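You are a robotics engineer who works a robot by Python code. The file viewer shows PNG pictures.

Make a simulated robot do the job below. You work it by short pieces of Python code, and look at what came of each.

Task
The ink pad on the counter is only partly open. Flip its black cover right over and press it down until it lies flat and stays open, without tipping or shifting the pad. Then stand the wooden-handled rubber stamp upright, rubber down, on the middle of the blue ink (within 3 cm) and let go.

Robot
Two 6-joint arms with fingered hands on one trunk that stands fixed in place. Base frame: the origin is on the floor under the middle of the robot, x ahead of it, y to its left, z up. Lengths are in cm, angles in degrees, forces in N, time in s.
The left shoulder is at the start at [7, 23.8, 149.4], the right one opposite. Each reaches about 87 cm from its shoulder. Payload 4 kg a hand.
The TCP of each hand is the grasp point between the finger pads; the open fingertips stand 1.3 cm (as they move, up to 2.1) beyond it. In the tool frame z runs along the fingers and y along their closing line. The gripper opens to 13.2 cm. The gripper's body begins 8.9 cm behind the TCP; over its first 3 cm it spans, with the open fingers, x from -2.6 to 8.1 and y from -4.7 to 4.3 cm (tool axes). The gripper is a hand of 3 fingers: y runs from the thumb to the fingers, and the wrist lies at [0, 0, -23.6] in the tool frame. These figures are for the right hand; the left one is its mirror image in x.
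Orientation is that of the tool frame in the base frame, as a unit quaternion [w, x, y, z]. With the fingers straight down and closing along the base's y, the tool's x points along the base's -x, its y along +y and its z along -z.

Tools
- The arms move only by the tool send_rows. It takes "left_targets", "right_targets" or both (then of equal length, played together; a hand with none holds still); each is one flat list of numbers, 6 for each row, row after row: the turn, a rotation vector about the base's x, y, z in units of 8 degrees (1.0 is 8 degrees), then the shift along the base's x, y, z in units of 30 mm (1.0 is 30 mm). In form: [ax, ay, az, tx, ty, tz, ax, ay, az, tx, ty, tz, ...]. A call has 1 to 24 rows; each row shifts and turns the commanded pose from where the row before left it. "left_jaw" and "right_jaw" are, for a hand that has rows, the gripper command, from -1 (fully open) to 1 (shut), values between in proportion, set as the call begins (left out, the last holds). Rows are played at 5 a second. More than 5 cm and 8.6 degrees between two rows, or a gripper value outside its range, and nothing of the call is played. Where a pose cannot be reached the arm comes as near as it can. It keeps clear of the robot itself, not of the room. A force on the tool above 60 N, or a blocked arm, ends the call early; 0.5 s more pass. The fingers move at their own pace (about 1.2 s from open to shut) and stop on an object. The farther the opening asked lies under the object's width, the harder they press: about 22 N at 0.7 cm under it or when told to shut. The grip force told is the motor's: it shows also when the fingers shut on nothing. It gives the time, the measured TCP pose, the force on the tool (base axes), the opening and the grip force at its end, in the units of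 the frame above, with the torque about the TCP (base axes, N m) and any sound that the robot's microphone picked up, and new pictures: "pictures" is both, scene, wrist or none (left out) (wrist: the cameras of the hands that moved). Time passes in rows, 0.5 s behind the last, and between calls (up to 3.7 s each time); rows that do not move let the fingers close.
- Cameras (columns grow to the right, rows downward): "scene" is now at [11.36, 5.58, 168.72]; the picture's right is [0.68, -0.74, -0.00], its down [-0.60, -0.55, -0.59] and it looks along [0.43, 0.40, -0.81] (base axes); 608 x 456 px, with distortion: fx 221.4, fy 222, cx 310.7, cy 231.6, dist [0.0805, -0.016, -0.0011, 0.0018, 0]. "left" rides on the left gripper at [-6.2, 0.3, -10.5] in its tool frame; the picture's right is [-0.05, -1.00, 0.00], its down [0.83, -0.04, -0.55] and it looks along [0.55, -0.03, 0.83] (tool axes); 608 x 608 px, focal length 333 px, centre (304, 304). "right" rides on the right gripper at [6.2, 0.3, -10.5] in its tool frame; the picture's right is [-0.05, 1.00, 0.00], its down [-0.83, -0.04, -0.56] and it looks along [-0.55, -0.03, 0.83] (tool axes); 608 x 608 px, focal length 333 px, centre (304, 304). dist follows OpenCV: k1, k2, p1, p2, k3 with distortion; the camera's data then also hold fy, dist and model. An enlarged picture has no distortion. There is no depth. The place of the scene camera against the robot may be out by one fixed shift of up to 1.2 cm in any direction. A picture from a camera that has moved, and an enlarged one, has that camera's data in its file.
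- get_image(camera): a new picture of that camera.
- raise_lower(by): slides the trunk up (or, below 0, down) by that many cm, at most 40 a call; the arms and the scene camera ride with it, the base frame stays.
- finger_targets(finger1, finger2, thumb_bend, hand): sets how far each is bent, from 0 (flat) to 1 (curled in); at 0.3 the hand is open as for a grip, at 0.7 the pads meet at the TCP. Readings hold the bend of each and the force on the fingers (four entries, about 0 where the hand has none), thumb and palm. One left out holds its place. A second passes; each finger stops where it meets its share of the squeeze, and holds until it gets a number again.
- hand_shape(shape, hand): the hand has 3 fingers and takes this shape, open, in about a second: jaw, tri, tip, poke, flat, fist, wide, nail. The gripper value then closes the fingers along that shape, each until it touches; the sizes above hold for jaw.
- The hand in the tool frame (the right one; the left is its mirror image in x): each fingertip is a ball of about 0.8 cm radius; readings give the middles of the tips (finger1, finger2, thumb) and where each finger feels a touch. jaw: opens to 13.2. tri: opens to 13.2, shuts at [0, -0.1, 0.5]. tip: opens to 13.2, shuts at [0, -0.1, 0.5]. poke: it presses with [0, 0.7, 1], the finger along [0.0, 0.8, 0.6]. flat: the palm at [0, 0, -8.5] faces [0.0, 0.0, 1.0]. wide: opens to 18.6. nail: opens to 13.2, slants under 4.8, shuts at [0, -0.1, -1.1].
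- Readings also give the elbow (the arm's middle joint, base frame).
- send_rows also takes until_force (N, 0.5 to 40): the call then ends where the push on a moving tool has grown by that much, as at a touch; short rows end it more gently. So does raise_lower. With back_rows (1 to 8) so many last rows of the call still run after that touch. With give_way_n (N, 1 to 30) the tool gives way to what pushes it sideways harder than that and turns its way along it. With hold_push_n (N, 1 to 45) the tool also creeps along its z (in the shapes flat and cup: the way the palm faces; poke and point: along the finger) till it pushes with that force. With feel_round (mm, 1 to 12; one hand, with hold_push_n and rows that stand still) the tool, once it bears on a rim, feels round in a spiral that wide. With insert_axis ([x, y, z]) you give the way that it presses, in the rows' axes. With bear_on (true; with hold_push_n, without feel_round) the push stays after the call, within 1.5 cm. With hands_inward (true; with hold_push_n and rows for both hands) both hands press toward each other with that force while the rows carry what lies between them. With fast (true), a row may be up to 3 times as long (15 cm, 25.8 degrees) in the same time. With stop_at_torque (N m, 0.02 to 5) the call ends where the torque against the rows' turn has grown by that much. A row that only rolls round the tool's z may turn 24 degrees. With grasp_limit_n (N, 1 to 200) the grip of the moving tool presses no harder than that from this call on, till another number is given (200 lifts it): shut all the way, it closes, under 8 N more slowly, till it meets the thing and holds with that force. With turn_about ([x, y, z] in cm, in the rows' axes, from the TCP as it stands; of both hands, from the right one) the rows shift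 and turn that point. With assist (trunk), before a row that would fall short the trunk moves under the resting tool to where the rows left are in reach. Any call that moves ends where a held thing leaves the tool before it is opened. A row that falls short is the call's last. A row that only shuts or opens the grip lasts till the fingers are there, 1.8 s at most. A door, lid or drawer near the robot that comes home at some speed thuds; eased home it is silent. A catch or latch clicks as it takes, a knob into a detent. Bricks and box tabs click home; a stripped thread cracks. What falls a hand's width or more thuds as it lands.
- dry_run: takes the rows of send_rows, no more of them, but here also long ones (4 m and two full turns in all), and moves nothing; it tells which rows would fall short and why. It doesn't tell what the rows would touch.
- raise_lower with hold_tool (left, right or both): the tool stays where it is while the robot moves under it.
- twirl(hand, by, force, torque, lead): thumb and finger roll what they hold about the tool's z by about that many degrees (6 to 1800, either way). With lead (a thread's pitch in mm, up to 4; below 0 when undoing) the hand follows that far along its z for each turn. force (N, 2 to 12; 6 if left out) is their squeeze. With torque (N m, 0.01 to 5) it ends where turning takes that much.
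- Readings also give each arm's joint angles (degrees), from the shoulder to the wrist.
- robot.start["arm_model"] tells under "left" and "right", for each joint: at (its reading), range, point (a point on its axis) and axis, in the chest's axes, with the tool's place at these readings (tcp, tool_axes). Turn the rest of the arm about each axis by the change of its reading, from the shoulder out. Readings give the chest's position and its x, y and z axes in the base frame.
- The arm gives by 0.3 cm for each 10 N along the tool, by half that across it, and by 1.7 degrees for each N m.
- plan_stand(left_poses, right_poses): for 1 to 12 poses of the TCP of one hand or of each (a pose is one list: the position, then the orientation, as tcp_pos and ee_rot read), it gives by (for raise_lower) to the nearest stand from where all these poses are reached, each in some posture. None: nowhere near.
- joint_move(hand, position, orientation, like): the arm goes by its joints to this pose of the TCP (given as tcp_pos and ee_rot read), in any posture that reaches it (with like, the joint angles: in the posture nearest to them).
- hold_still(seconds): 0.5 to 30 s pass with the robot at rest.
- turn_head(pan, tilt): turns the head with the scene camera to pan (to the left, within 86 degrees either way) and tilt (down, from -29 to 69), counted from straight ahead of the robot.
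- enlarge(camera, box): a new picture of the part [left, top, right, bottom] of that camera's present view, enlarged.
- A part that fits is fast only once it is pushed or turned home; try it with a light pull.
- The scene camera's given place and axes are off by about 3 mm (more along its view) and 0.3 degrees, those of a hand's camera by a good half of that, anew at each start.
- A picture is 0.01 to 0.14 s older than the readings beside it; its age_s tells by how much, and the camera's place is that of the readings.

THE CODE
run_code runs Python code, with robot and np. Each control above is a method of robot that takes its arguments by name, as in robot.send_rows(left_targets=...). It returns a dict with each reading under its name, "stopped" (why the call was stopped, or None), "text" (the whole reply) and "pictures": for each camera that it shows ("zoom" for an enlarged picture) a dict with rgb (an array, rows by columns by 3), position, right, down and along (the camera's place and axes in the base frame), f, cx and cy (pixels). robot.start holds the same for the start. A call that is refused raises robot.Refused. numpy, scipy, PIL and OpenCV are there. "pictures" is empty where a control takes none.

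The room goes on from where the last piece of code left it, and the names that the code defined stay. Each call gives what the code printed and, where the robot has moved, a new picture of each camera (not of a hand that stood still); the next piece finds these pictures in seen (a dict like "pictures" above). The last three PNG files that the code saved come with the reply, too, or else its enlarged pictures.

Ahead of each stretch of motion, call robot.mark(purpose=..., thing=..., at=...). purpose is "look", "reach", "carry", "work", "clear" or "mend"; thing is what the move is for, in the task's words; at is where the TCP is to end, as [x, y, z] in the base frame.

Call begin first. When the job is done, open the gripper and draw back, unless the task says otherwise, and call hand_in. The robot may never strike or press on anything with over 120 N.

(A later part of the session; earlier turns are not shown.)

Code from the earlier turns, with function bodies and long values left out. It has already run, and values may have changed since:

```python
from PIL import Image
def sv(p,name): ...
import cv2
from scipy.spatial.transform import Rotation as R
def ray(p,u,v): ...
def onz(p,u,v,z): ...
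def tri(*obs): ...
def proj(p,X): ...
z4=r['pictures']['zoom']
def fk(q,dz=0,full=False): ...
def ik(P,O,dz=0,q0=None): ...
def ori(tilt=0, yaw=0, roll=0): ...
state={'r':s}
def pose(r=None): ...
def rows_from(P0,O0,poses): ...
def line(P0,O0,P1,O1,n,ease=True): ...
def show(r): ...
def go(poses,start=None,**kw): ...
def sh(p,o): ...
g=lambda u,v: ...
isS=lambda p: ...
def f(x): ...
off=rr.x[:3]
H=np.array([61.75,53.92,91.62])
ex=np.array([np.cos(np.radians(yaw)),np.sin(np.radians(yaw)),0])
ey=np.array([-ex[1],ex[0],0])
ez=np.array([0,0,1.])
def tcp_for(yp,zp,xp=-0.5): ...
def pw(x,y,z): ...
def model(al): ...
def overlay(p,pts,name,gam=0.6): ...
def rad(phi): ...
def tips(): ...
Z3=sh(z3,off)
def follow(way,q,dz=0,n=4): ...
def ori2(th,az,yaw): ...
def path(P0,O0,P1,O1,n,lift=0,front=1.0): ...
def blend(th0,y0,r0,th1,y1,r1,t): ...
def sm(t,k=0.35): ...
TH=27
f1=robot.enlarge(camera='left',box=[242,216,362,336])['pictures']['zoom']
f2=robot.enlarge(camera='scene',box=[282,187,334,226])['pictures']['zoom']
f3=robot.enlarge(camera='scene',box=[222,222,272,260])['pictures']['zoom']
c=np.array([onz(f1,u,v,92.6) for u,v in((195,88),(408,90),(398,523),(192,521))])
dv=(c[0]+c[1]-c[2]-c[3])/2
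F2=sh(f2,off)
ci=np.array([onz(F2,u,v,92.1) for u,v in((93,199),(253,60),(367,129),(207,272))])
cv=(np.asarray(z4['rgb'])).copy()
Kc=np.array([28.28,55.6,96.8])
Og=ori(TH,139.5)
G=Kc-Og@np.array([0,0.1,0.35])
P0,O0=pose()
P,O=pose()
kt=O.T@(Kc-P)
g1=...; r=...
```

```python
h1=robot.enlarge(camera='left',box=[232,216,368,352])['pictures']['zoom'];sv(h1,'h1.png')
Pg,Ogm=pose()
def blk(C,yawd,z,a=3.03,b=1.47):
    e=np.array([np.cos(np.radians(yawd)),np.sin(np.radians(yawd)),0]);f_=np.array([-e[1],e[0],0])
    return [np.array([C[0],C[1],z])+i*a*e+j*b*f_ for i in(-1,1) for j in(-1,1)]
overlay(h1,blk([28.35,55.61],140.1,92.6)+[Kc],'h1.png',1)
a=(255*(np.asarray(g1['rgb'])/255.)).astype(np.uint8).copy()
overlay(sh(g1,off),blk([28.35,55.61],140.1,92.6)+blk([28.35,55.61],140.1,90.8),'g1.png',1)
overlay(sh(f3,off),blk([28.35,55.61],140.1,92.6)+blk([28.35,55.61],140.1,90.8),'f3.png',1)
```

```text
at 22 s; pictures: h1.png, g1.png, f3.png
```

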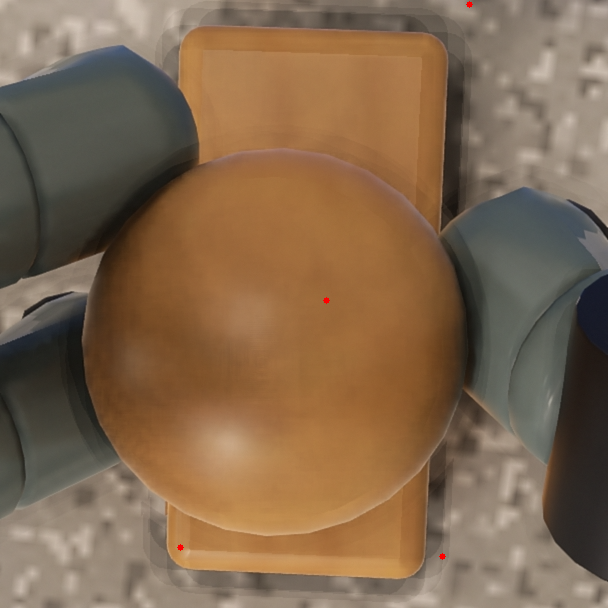

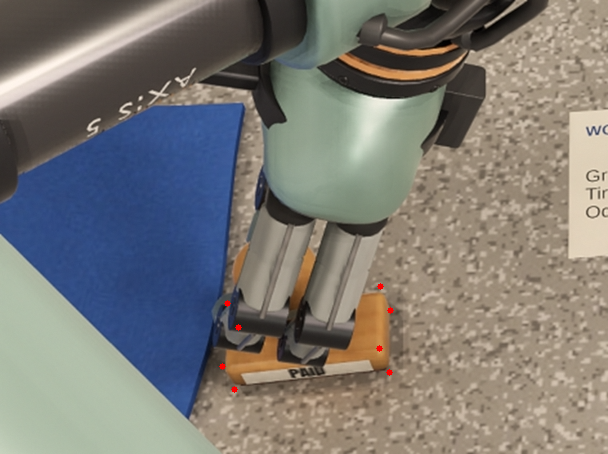

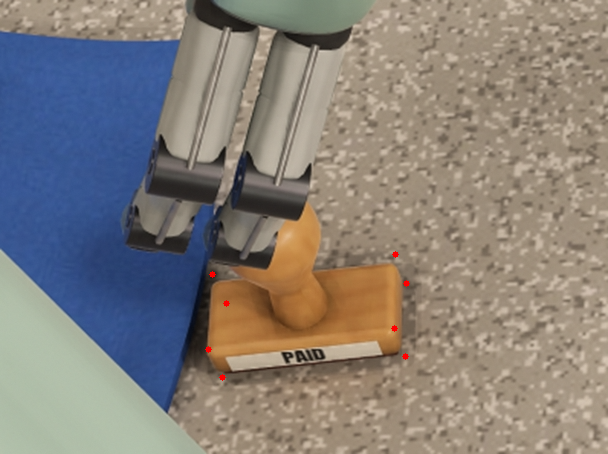

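```python
kc=onz(h1,275,342,96.8);bc=np.array([onz(h1,u,v,92.6) for u,v in((180,25),(449,33),(424,579),(164,569))])
ax=kc-bc.mean(0);ax/=np.linalg.norm(ax);print('lean',np.degrees(np.arccos(ax[2])),ax)
lv=(bc[0]+bc[1]-bc[2]-bc[3]);lv-=ax*(lv@ax);lv/=np.linalg.norm(lv)
Sw=np.c_[lv,np.cross(ax,lv),ax];St=Ogm.T@Sw            # stamp axes in the tool frame
foot=bc.mean(0)-ax*1.8;ft=Ogm.T@(foot-Pg);print('foot in tool',ft)
INK=np.array([61.56,57.4,92.1])
Opl=np.c_[ex,ey,ez]@St.T;Ppl=INK-Opl@ft;prep=Ppl+[0,0,2.5]
qg=ik(Pg,Ogm,0,state['r']['left_joint angles'])[0];qp=ik(prep,Opl,0,[37,33,0,32,-139,51,-122])[0];print(Ppl,qp,ik(Ppl-[0,0,.5],Opl,0,qp))
qa=ik(Pg+[0,0,4],Ogm,0,qg)[0]
N=24;ps=[]
for i in range(1,N+1):
    t=i/N;w=sm(max(0,(t-0.06)/0.94),0.4)
    p,O=fk(qa+(qp-qa)*w)
    a_=O@St[:,2];rv=np.cross(a_,ez);O=R.from_rotvec(0.5*rv).as_matrix()@O
    p[2]=Pg[2]+(102.6-Pg[2])*(1-(1-min(1,t/0.3))**2)-(102.6-prep[2])*max(0,(t-0.6)/0.4)**2
    ps.append((p,O))
q=qg
for P,O in ps:
    q,e=ik(P,O,0,q);print(P,q.round(0),round(e,2),'lean',round(np.degrees(np.arccos(min(1,(O@St[:,2])[2])))),'foot',(P+O@ft))
rw=np.array(rows_from(Pg,Ogm,ps)).reshape(-1,6);mx=np.linalg.norm(rw[:,:3],axis=1).max()*8;print(mx)
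d=robot.dry_run(left_targets=rows_from(Pg,Ogm,ps));print(d['text'])
if 'every row is in reach' in d['text'] and mx<8.5:
    robot.mark(purpose='carry',thing='wooden-handled rubber stamp',at=Ppl.tolist())
    r=go(ps)
    i1=robot.enlarge(camera='scene',box=[275,175,335,222])['pictures']['zoom'];sv(i1,'i1.png')
    i2=robot.enlarge(camera='left',box=[232,216,368,352])['pictures']['zoom'];sv(i2,'i2.png')
```

```text
lean 3.839877089284772 [-0.04 -0.05  1.  ]
foot in tool [ 3.21 -0.14  5.46]
[61.99 57.12 98.41] [  31.81   33.76    0.     45.46 -144.95   56.91 -113.56] (array([  35.09,   31.76,    0.  ,   35.61, -144.85,   50.91, -118.23]), np.float64(1.7571249084374884e-14))
[28.16 55.54 98.54] [ -10.   46.    0.   90. -149.  102.   49.] 0.0 lean 2 foot [28.41 55.21 92.22]
[28.67 55.63 99.74] [ -10.   48.    0.   92. -148.  102.   48.] 0.0 lean 2 foot [28.92 55.23 93.43]
[ 29.7   55.81 100.74] [  -9.   49.    0.   92. -147.  103.   44.] 0.0 lean 1 foot [29.93 55.28 94.43]
[ 30.85  56.01 101.52] [  -8.   49.    0.   93. -147.  103.   40.] 0.0 lean 2 foot [31.06 55.34 95.23]
[ 32.14  56.22 102.09] [  -7.   49.    0.   93. -147.  102.   35.] 0.0 lean 3 foot [32.32 55.41 95.81]
[ 33.55  56.44 102.45] [  -5.   49.    0.   92. -148.  101.   29.] 0.0 lean 4 foot [33.68 55.49 96.19]
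[ 35.07  56.66 102.6 ] [  -3.   48.    0.   91. -149.  100.   22.] 0.0 lean 5 foot [35.15 55.58 96.36]
[ 36.7   56.88 102.6 ] [  -2.   47.    0.   90. -151.   98.   15.] 0.0 lean 7 foot [36.7  55.69 96.38]
[ 38.41  57.09 102.6 ] [  -0.   47.    0.   89. -152.   96.    8.] 0.0 lean 8 foot [38.33 55.81 96.4 ]
[ 40.2   57.29 102.6 ] [   2.   46.    0.   87. -152.   94.    0.] 0.0 lean 8 foot [40.01 55.94 96.42]
[ 42.03  57.46 102.6 ] [   3.   45.    0.   86. -153.   91.   -8.] 0.0 lean 9 foot [41.75 56.09 96.43]
[ 43.9   57.61 102.6 ] [   5.   44.    0.   84. -153.   88.  -16.] 0.0 lean 9 foot [43.51 56.24 96.43]
[ 45.78  57.73 102.6 ] [   6.   44.    0.   82. -153.   85.  -25.] 0.0 lean 9 foot [45.29 56.41 96.43]
[ 47.65  57.82 102.6 ] [   8.   43.    0.   80. -153.   82.  -34.] 0.0 lean 9 foot [47.07 56.57 96.42]
[ 49.48  57.86 102.59] [  10.   42.    0.   78. -152.   78.  -42.] 0.0 lean 9 foot [48.84 56.74 96.4 ]
[ 51.27  57.88 102.55] [  12.   41.    0.   75. -152.   75.  -51.] 0.0 lean 8 foot [50.58 56.89 96.34]
[ 52.98  57.86 102.48] [  14.   40.    0.   72. -151.   72.  -60.] 0.0 lean 7 foot [52.27 57.03 96.24]
[ 54.62  57.8  102.36] [  17.   39.    0.   69. -150.   70.  -69.] 0.0 lean 6 foot [53.9  57.14 96.11]
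[ 56.15  57.72 102.21] [  19.   38.    0.   66. -149.   67.  -77.] 0.0 lean 5 foot [55.45 57.24 95.94]
[ 57.57  57.62 102.02] [  22.   37.    0.   62. -148.   65.  -85.] 0.0 lean 4 foot [56.9  57.31 95.74]
[ 58.87  57.5  101.8 ] [  24.   36.    0.   58. -147.   63.  -93.] 0.0 lean 3 foot [58.25 57.36 95.5 ]
[ 60.04  57.38 101.54] [  27.   36.    0.   54. -146.   61. -100.] 0.0 lean 2 foot [59.48 57.39 95.24]
[ 61.08  57.25 101.24] [  29.   35.    0.   50. -146.   59. -107.] 0.0 lean 1 foot [60.59 57.4  94.93]
[ 61.99  57.12 100.91] [  32.   34.    0.   45. -145.   57. -114.] 0.0 lean 0 foot [61.56 57.4  94.6 ]
7.856183600517503
every row is in reach
left fingertips at the last pose, as now bent (base frame): [[63.4, 59.0, 101.1], [61.2, 59.3, 100.0], [62.4, 55.4, 100.4]]
clock: 27.7
left_tcp_pos: [62.24, 57.27, 100.98]
left_ee_rot: [0.23, -0.015, 0.972, 0.034]
left_force: [0.7, 0.3, -0.8]
left_moment: [-0.02, -0.02, -0.04]
left_finger_gap: 2.05
left_finger_force: 10.2
left_shape: jaw
left_bend: [0.64, 0.63, 0.64]
left_finger forces: [4.5, 5.2, 0.0, 0.1, 8.5, 0.0]
left_fingertips: [[-1.15, 1.8, 0.5], [1.2, 1.98, 0.54], [0.04, -1.75, 0.42]]
left_touch: [[-0.68, 1.4, 0.4], [1.02, 1.57, 0.28], [-0.03, -1.21, 0.12]]
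left_joint angles: [31.5, 34.2, 0.0, 45.9, -143.8, 57.0, -114.0]
left_elbow: [23.59, 41.69, 128.42]
left joints allow a turn about the tool's z of: [50.0, -280.0]
trunk travel left (down, up): [-94.1, -0.1]
chest position: [0.49, 0.18, 149.7]
chest axes: [[1.0, 0.0, -0.0033], [0.0, 1.0, -0.001], [0.0033, 0.001, 1.0]]
head pan, tilt: [42.5, 53.9]
at 28 s; pictures: scene, left, i1.png, i2.png
```

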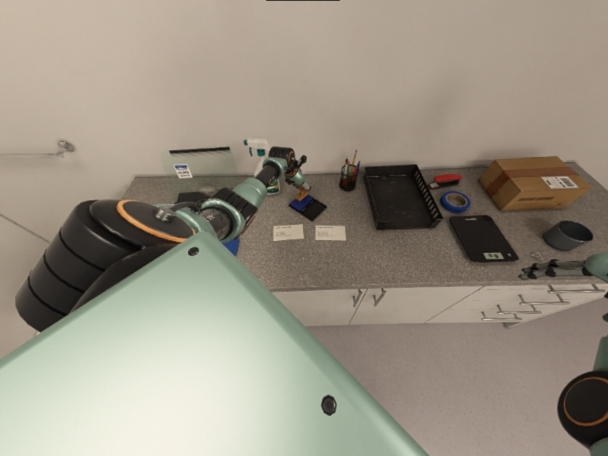

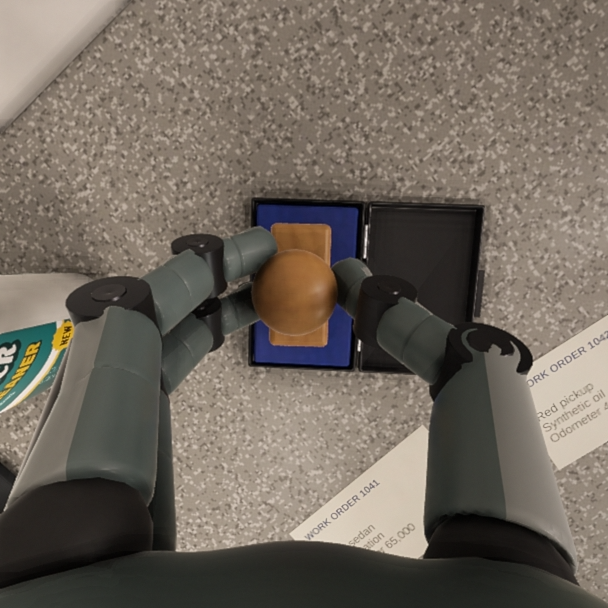

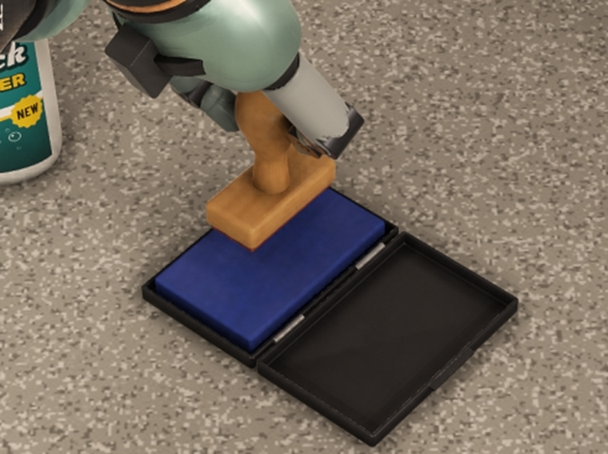

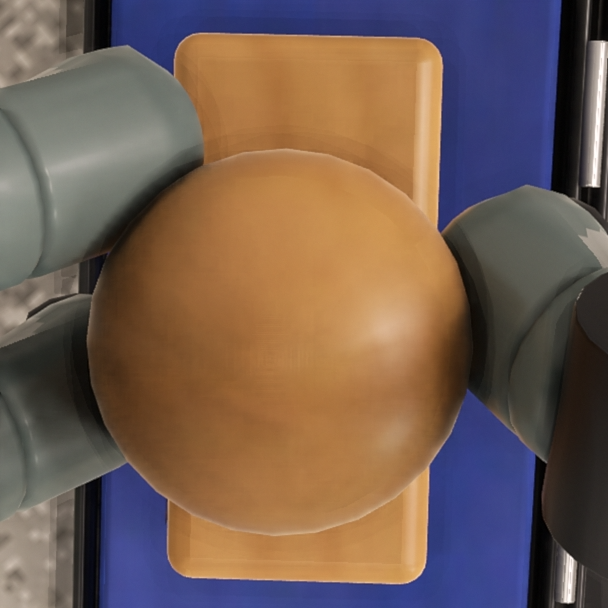

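```python
L5=seen['left'];P0,O0=pose()
dzz=P0[2]-Pg[2]
kc=onz(i2,280,342,96.8+dzz);bc=np.array([onz(i2,u,v,92.6+dzz) for u,v in((175,32),(444,38),(425,585),(166,577))])
ax=kc-bc.mean(0);ax/=np.linalg.norm(ax);foot=bc.mean(0)-ax*1.8
ik_=np.array([onz(L5,u,v,92.1) for u,v in((257,205),(358,207),(350,367),(254,363))]).mean(0)
print('axis',ax,'foot',foot,'ink',ik_)
tgt=(ik_+INK)/2;dxy=np.r_[(tgt-foot)[:2],0];print(dxy)
zs=[-0.5,-1.0,-1.5,-1.9,-2.2,-2.45,-2.65,-2.85,-3.05,-3.25]
ps=[(P0+dxy*min(1,(i+1)/3)+[0,0,z],O0) for i,z in enumerate(zs)]
robot.mark(purpose='carry',thing='wooden-handled rubber stamp',at=(P0+dxy+[0,0,-2.55]).tolist())
r=go(ps,until_force=2.5)
j1=robot.enlarge(camera='scene',box=[280,182,335,226])['pictures']['zoom'];sv(j1,'j1.png')
```

```text
axis [ 0.01 -0.01  1.  ] foot [61.84 57.64 94.66] ink [61.48 57.5  92.1 ]
[-0.32 -0.18  0.  ]
clock: 30.0
left_tcp_pos: [62.02, 57.0, 98.28]
left_ee_rot: [0.231, -0.016, 0.972, 0.035]
left_force: [0.3, -0.6, 0.0]
left_moment: [-0.01, 0.04, 0.01]
left_finger_gap: 2.04
left_finger_force: 9.7
left_shape: jaw
left_bend: [0.64, 0.63, 0.65]
left_finger forces: [4.6, 5.2, 0.1, 0.1, 8.5, 0.0]
left_fingertips: [[-1.29, 1.73, 0.51], [1.25, 1.99, 0.4], [0.04, -1.75, 0.42]]
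left_touch: [[-0.8, 1.29, 0.4], [0.93, 1.46, 0.37], [-0.06, -1.23, 0.28]]
left_joint angles: [32.4, 32.8, 0.0, 40.3, -143.5, 52.7, -116.7]
left_elbow: [23.83, 40.93, 128.4]
left joints allow a turn about the tool's z of: [50.0, -290.0]
trunk travel left (down, up): [-94.1, -0.1]
chest position: [0.52, 0.19, 149.69]
chest axes: [[1.0, 0.0, -0.0036], [0.0, 1.0, -0.0011], [0.0036, 0.0011, 1.0]]
head pan, tilt: [42.5, 53.9]
stopped in row 9 (left hand): the force on the tool changed by as much as was asked; the commanded pose now lies on the row's line, as far along as the tool got
at 30 s; pictures: scene, left, j1.png
```

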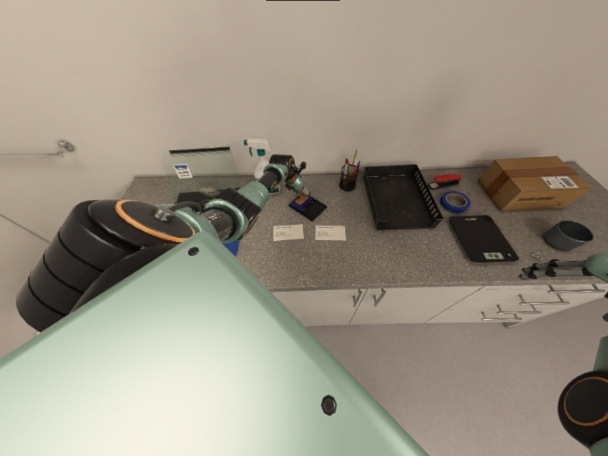

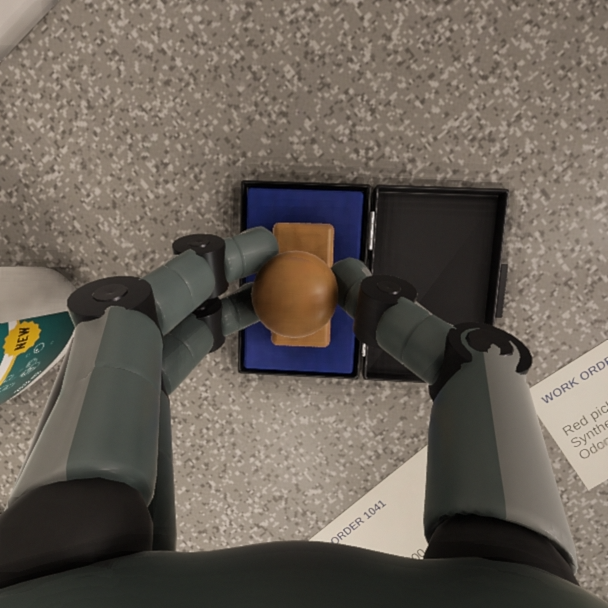

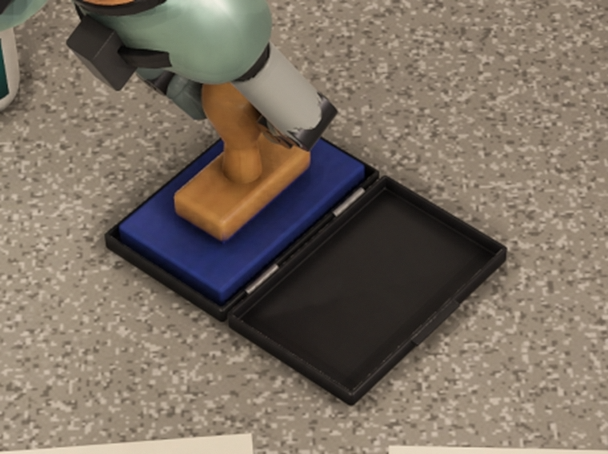

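```python
P0,O0=pose();E=np.array([51,53,113.])
ps=[(P0,O0)]
for i in range(1,10):
    t=sm(i/9,0.5);p=P0+(E-P0)*np.array([t**1.4,t**2,t]);ps.append((p,O0))
print(robot.dry_run(left_targets=rows_from(P0,O0,ps))['text'])
robot.mark(purpose='clear',thing='wooden-handled rubber stamp',at=E.tolist())
r=go(ps,left_jaw=-1.0)
k1=robot.enlarge(camera='scene',box=[280,182,335,226])['pictures']['zoom'];overlay(sh(k1,off),model(180),'k1.png',0.7)
u,v=proj(robot.get_image(camera='left')['pictures']['left'],H)
k2=robot.enlarge(camera='left',box=[int(u-110),int(v-110),int(u+110),int(v+110)])['pictures']['zoom'];overlay(k2,model(180),'k2.png',0.7)
```

```text
every row is in reach
left fingertips at the last pose, as now bent (base frame): [[52.0, 54.7, 113.4], [49.8, 55.0, 112.4], [51.1, 51.2, 112.7]]
clock: 34.1
left_tcp_pos: [50.91, 53.0, 113.02]
left_ee_rot: [0.232, -0.017, 0.972, 0.036]
left_force: [0.5, 0.1, 0.6]
left_moment: [-0.05, 0.03, 0.07]
left_finger_gap: 13.19
left_finger_force: 0.1
left_shape: jaw
left_bend: [0.3, 0.3, 0.3]
left_finger forces: [0.1, 0.1, 0.0, 0.1, 0.1, 0.1]
left_fingertips: [[-1.18, 7.41, 0.54], [1.24, 7.44, 0.58], [-0.05, -7.51, 0.35]]
left_joint angles: [-7.0, 68.0, 0.0, 100.2, -122.8, 61.4, -75.8]
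left_elbow: [8.48, 54.0, 137.16]
left joints allow a turn about the tool's z of: [90.0, -250.0]
trunk travel left (down, up): [-94.1, -0.1]
chest position: [0.34, 0.2, 149.5]
chest axes: [[1.0, -0.0001, -0.0025], [0.0001, 1.0, -0.0011], [0.0025, 0.0011, 1.0]]
head pan, tilt: [42.5, 53.9]
at 34 s; pictures: scene, left, k1.png, k2.png
```

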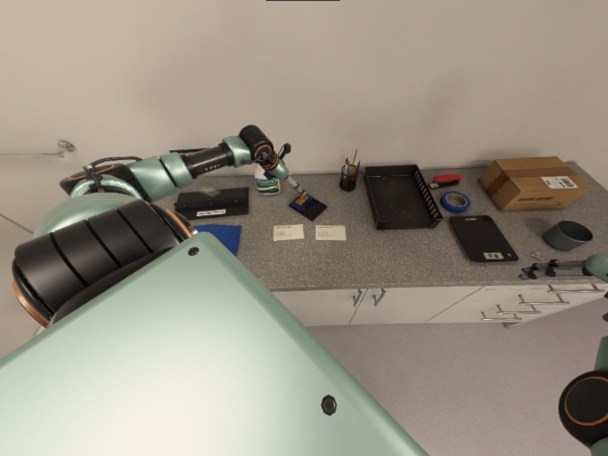

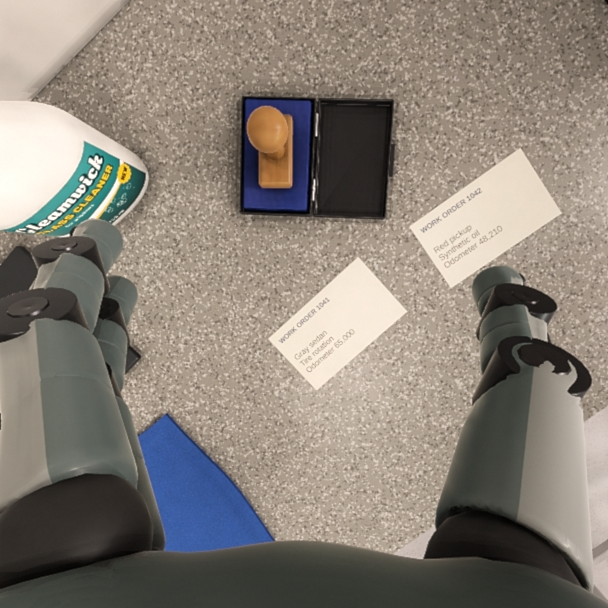

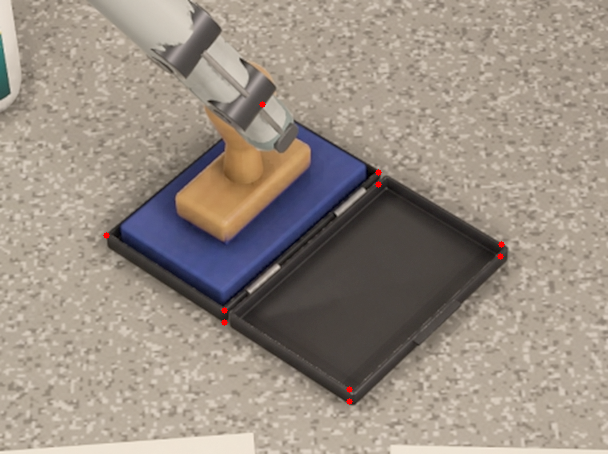

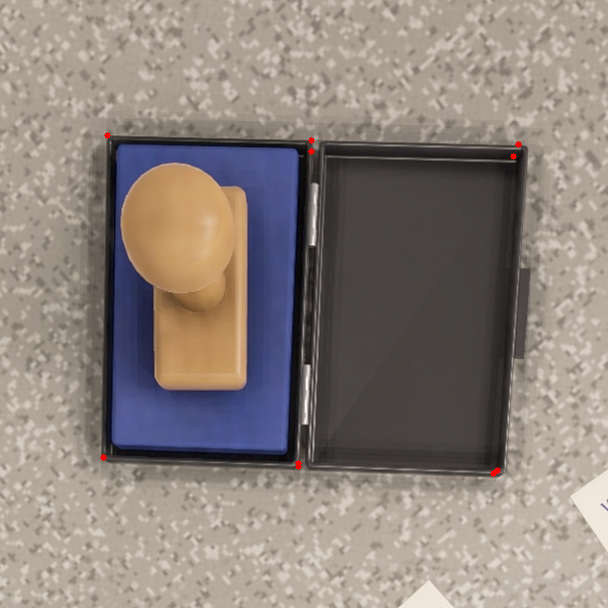

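```python
ink=np.array([onz(k2,u,v,92.1) for u,v in((116,144),(299,148),(287,451),(111,446))]).mean(0)
kn=onz(k2,178,228,98.0);print('ink',ink,'knob',kn,'offset',np.linalg.norm((kn-ink)[:2]))
K1=sh(k1,off)
for n,(a,b) in dict(cover_near=((503,474),(353,393)),cover_far=((526,147),(507,250)),base_near=((104,459),(107,238))).items(): print(n,tri((k2,*a),(K1,*b)))
```

```text
ink [61.47 57.39 92.1 ] knob [61.58 57.39 98.  ] offset 0.11376348267854797
cover_near (array([56.67, 46.33, 91.63]), [0.05, 0.05])
cover_far (array([67.58, 46.87, 91.39]), [0.01, 0.01])
base_near (array([55.93, 60.55, 91.51]), [0.03, 0.03])
at 34 s; pictures: none, as the robot has not moved
```

Request:
hand_in()

```text
Handed in.
```

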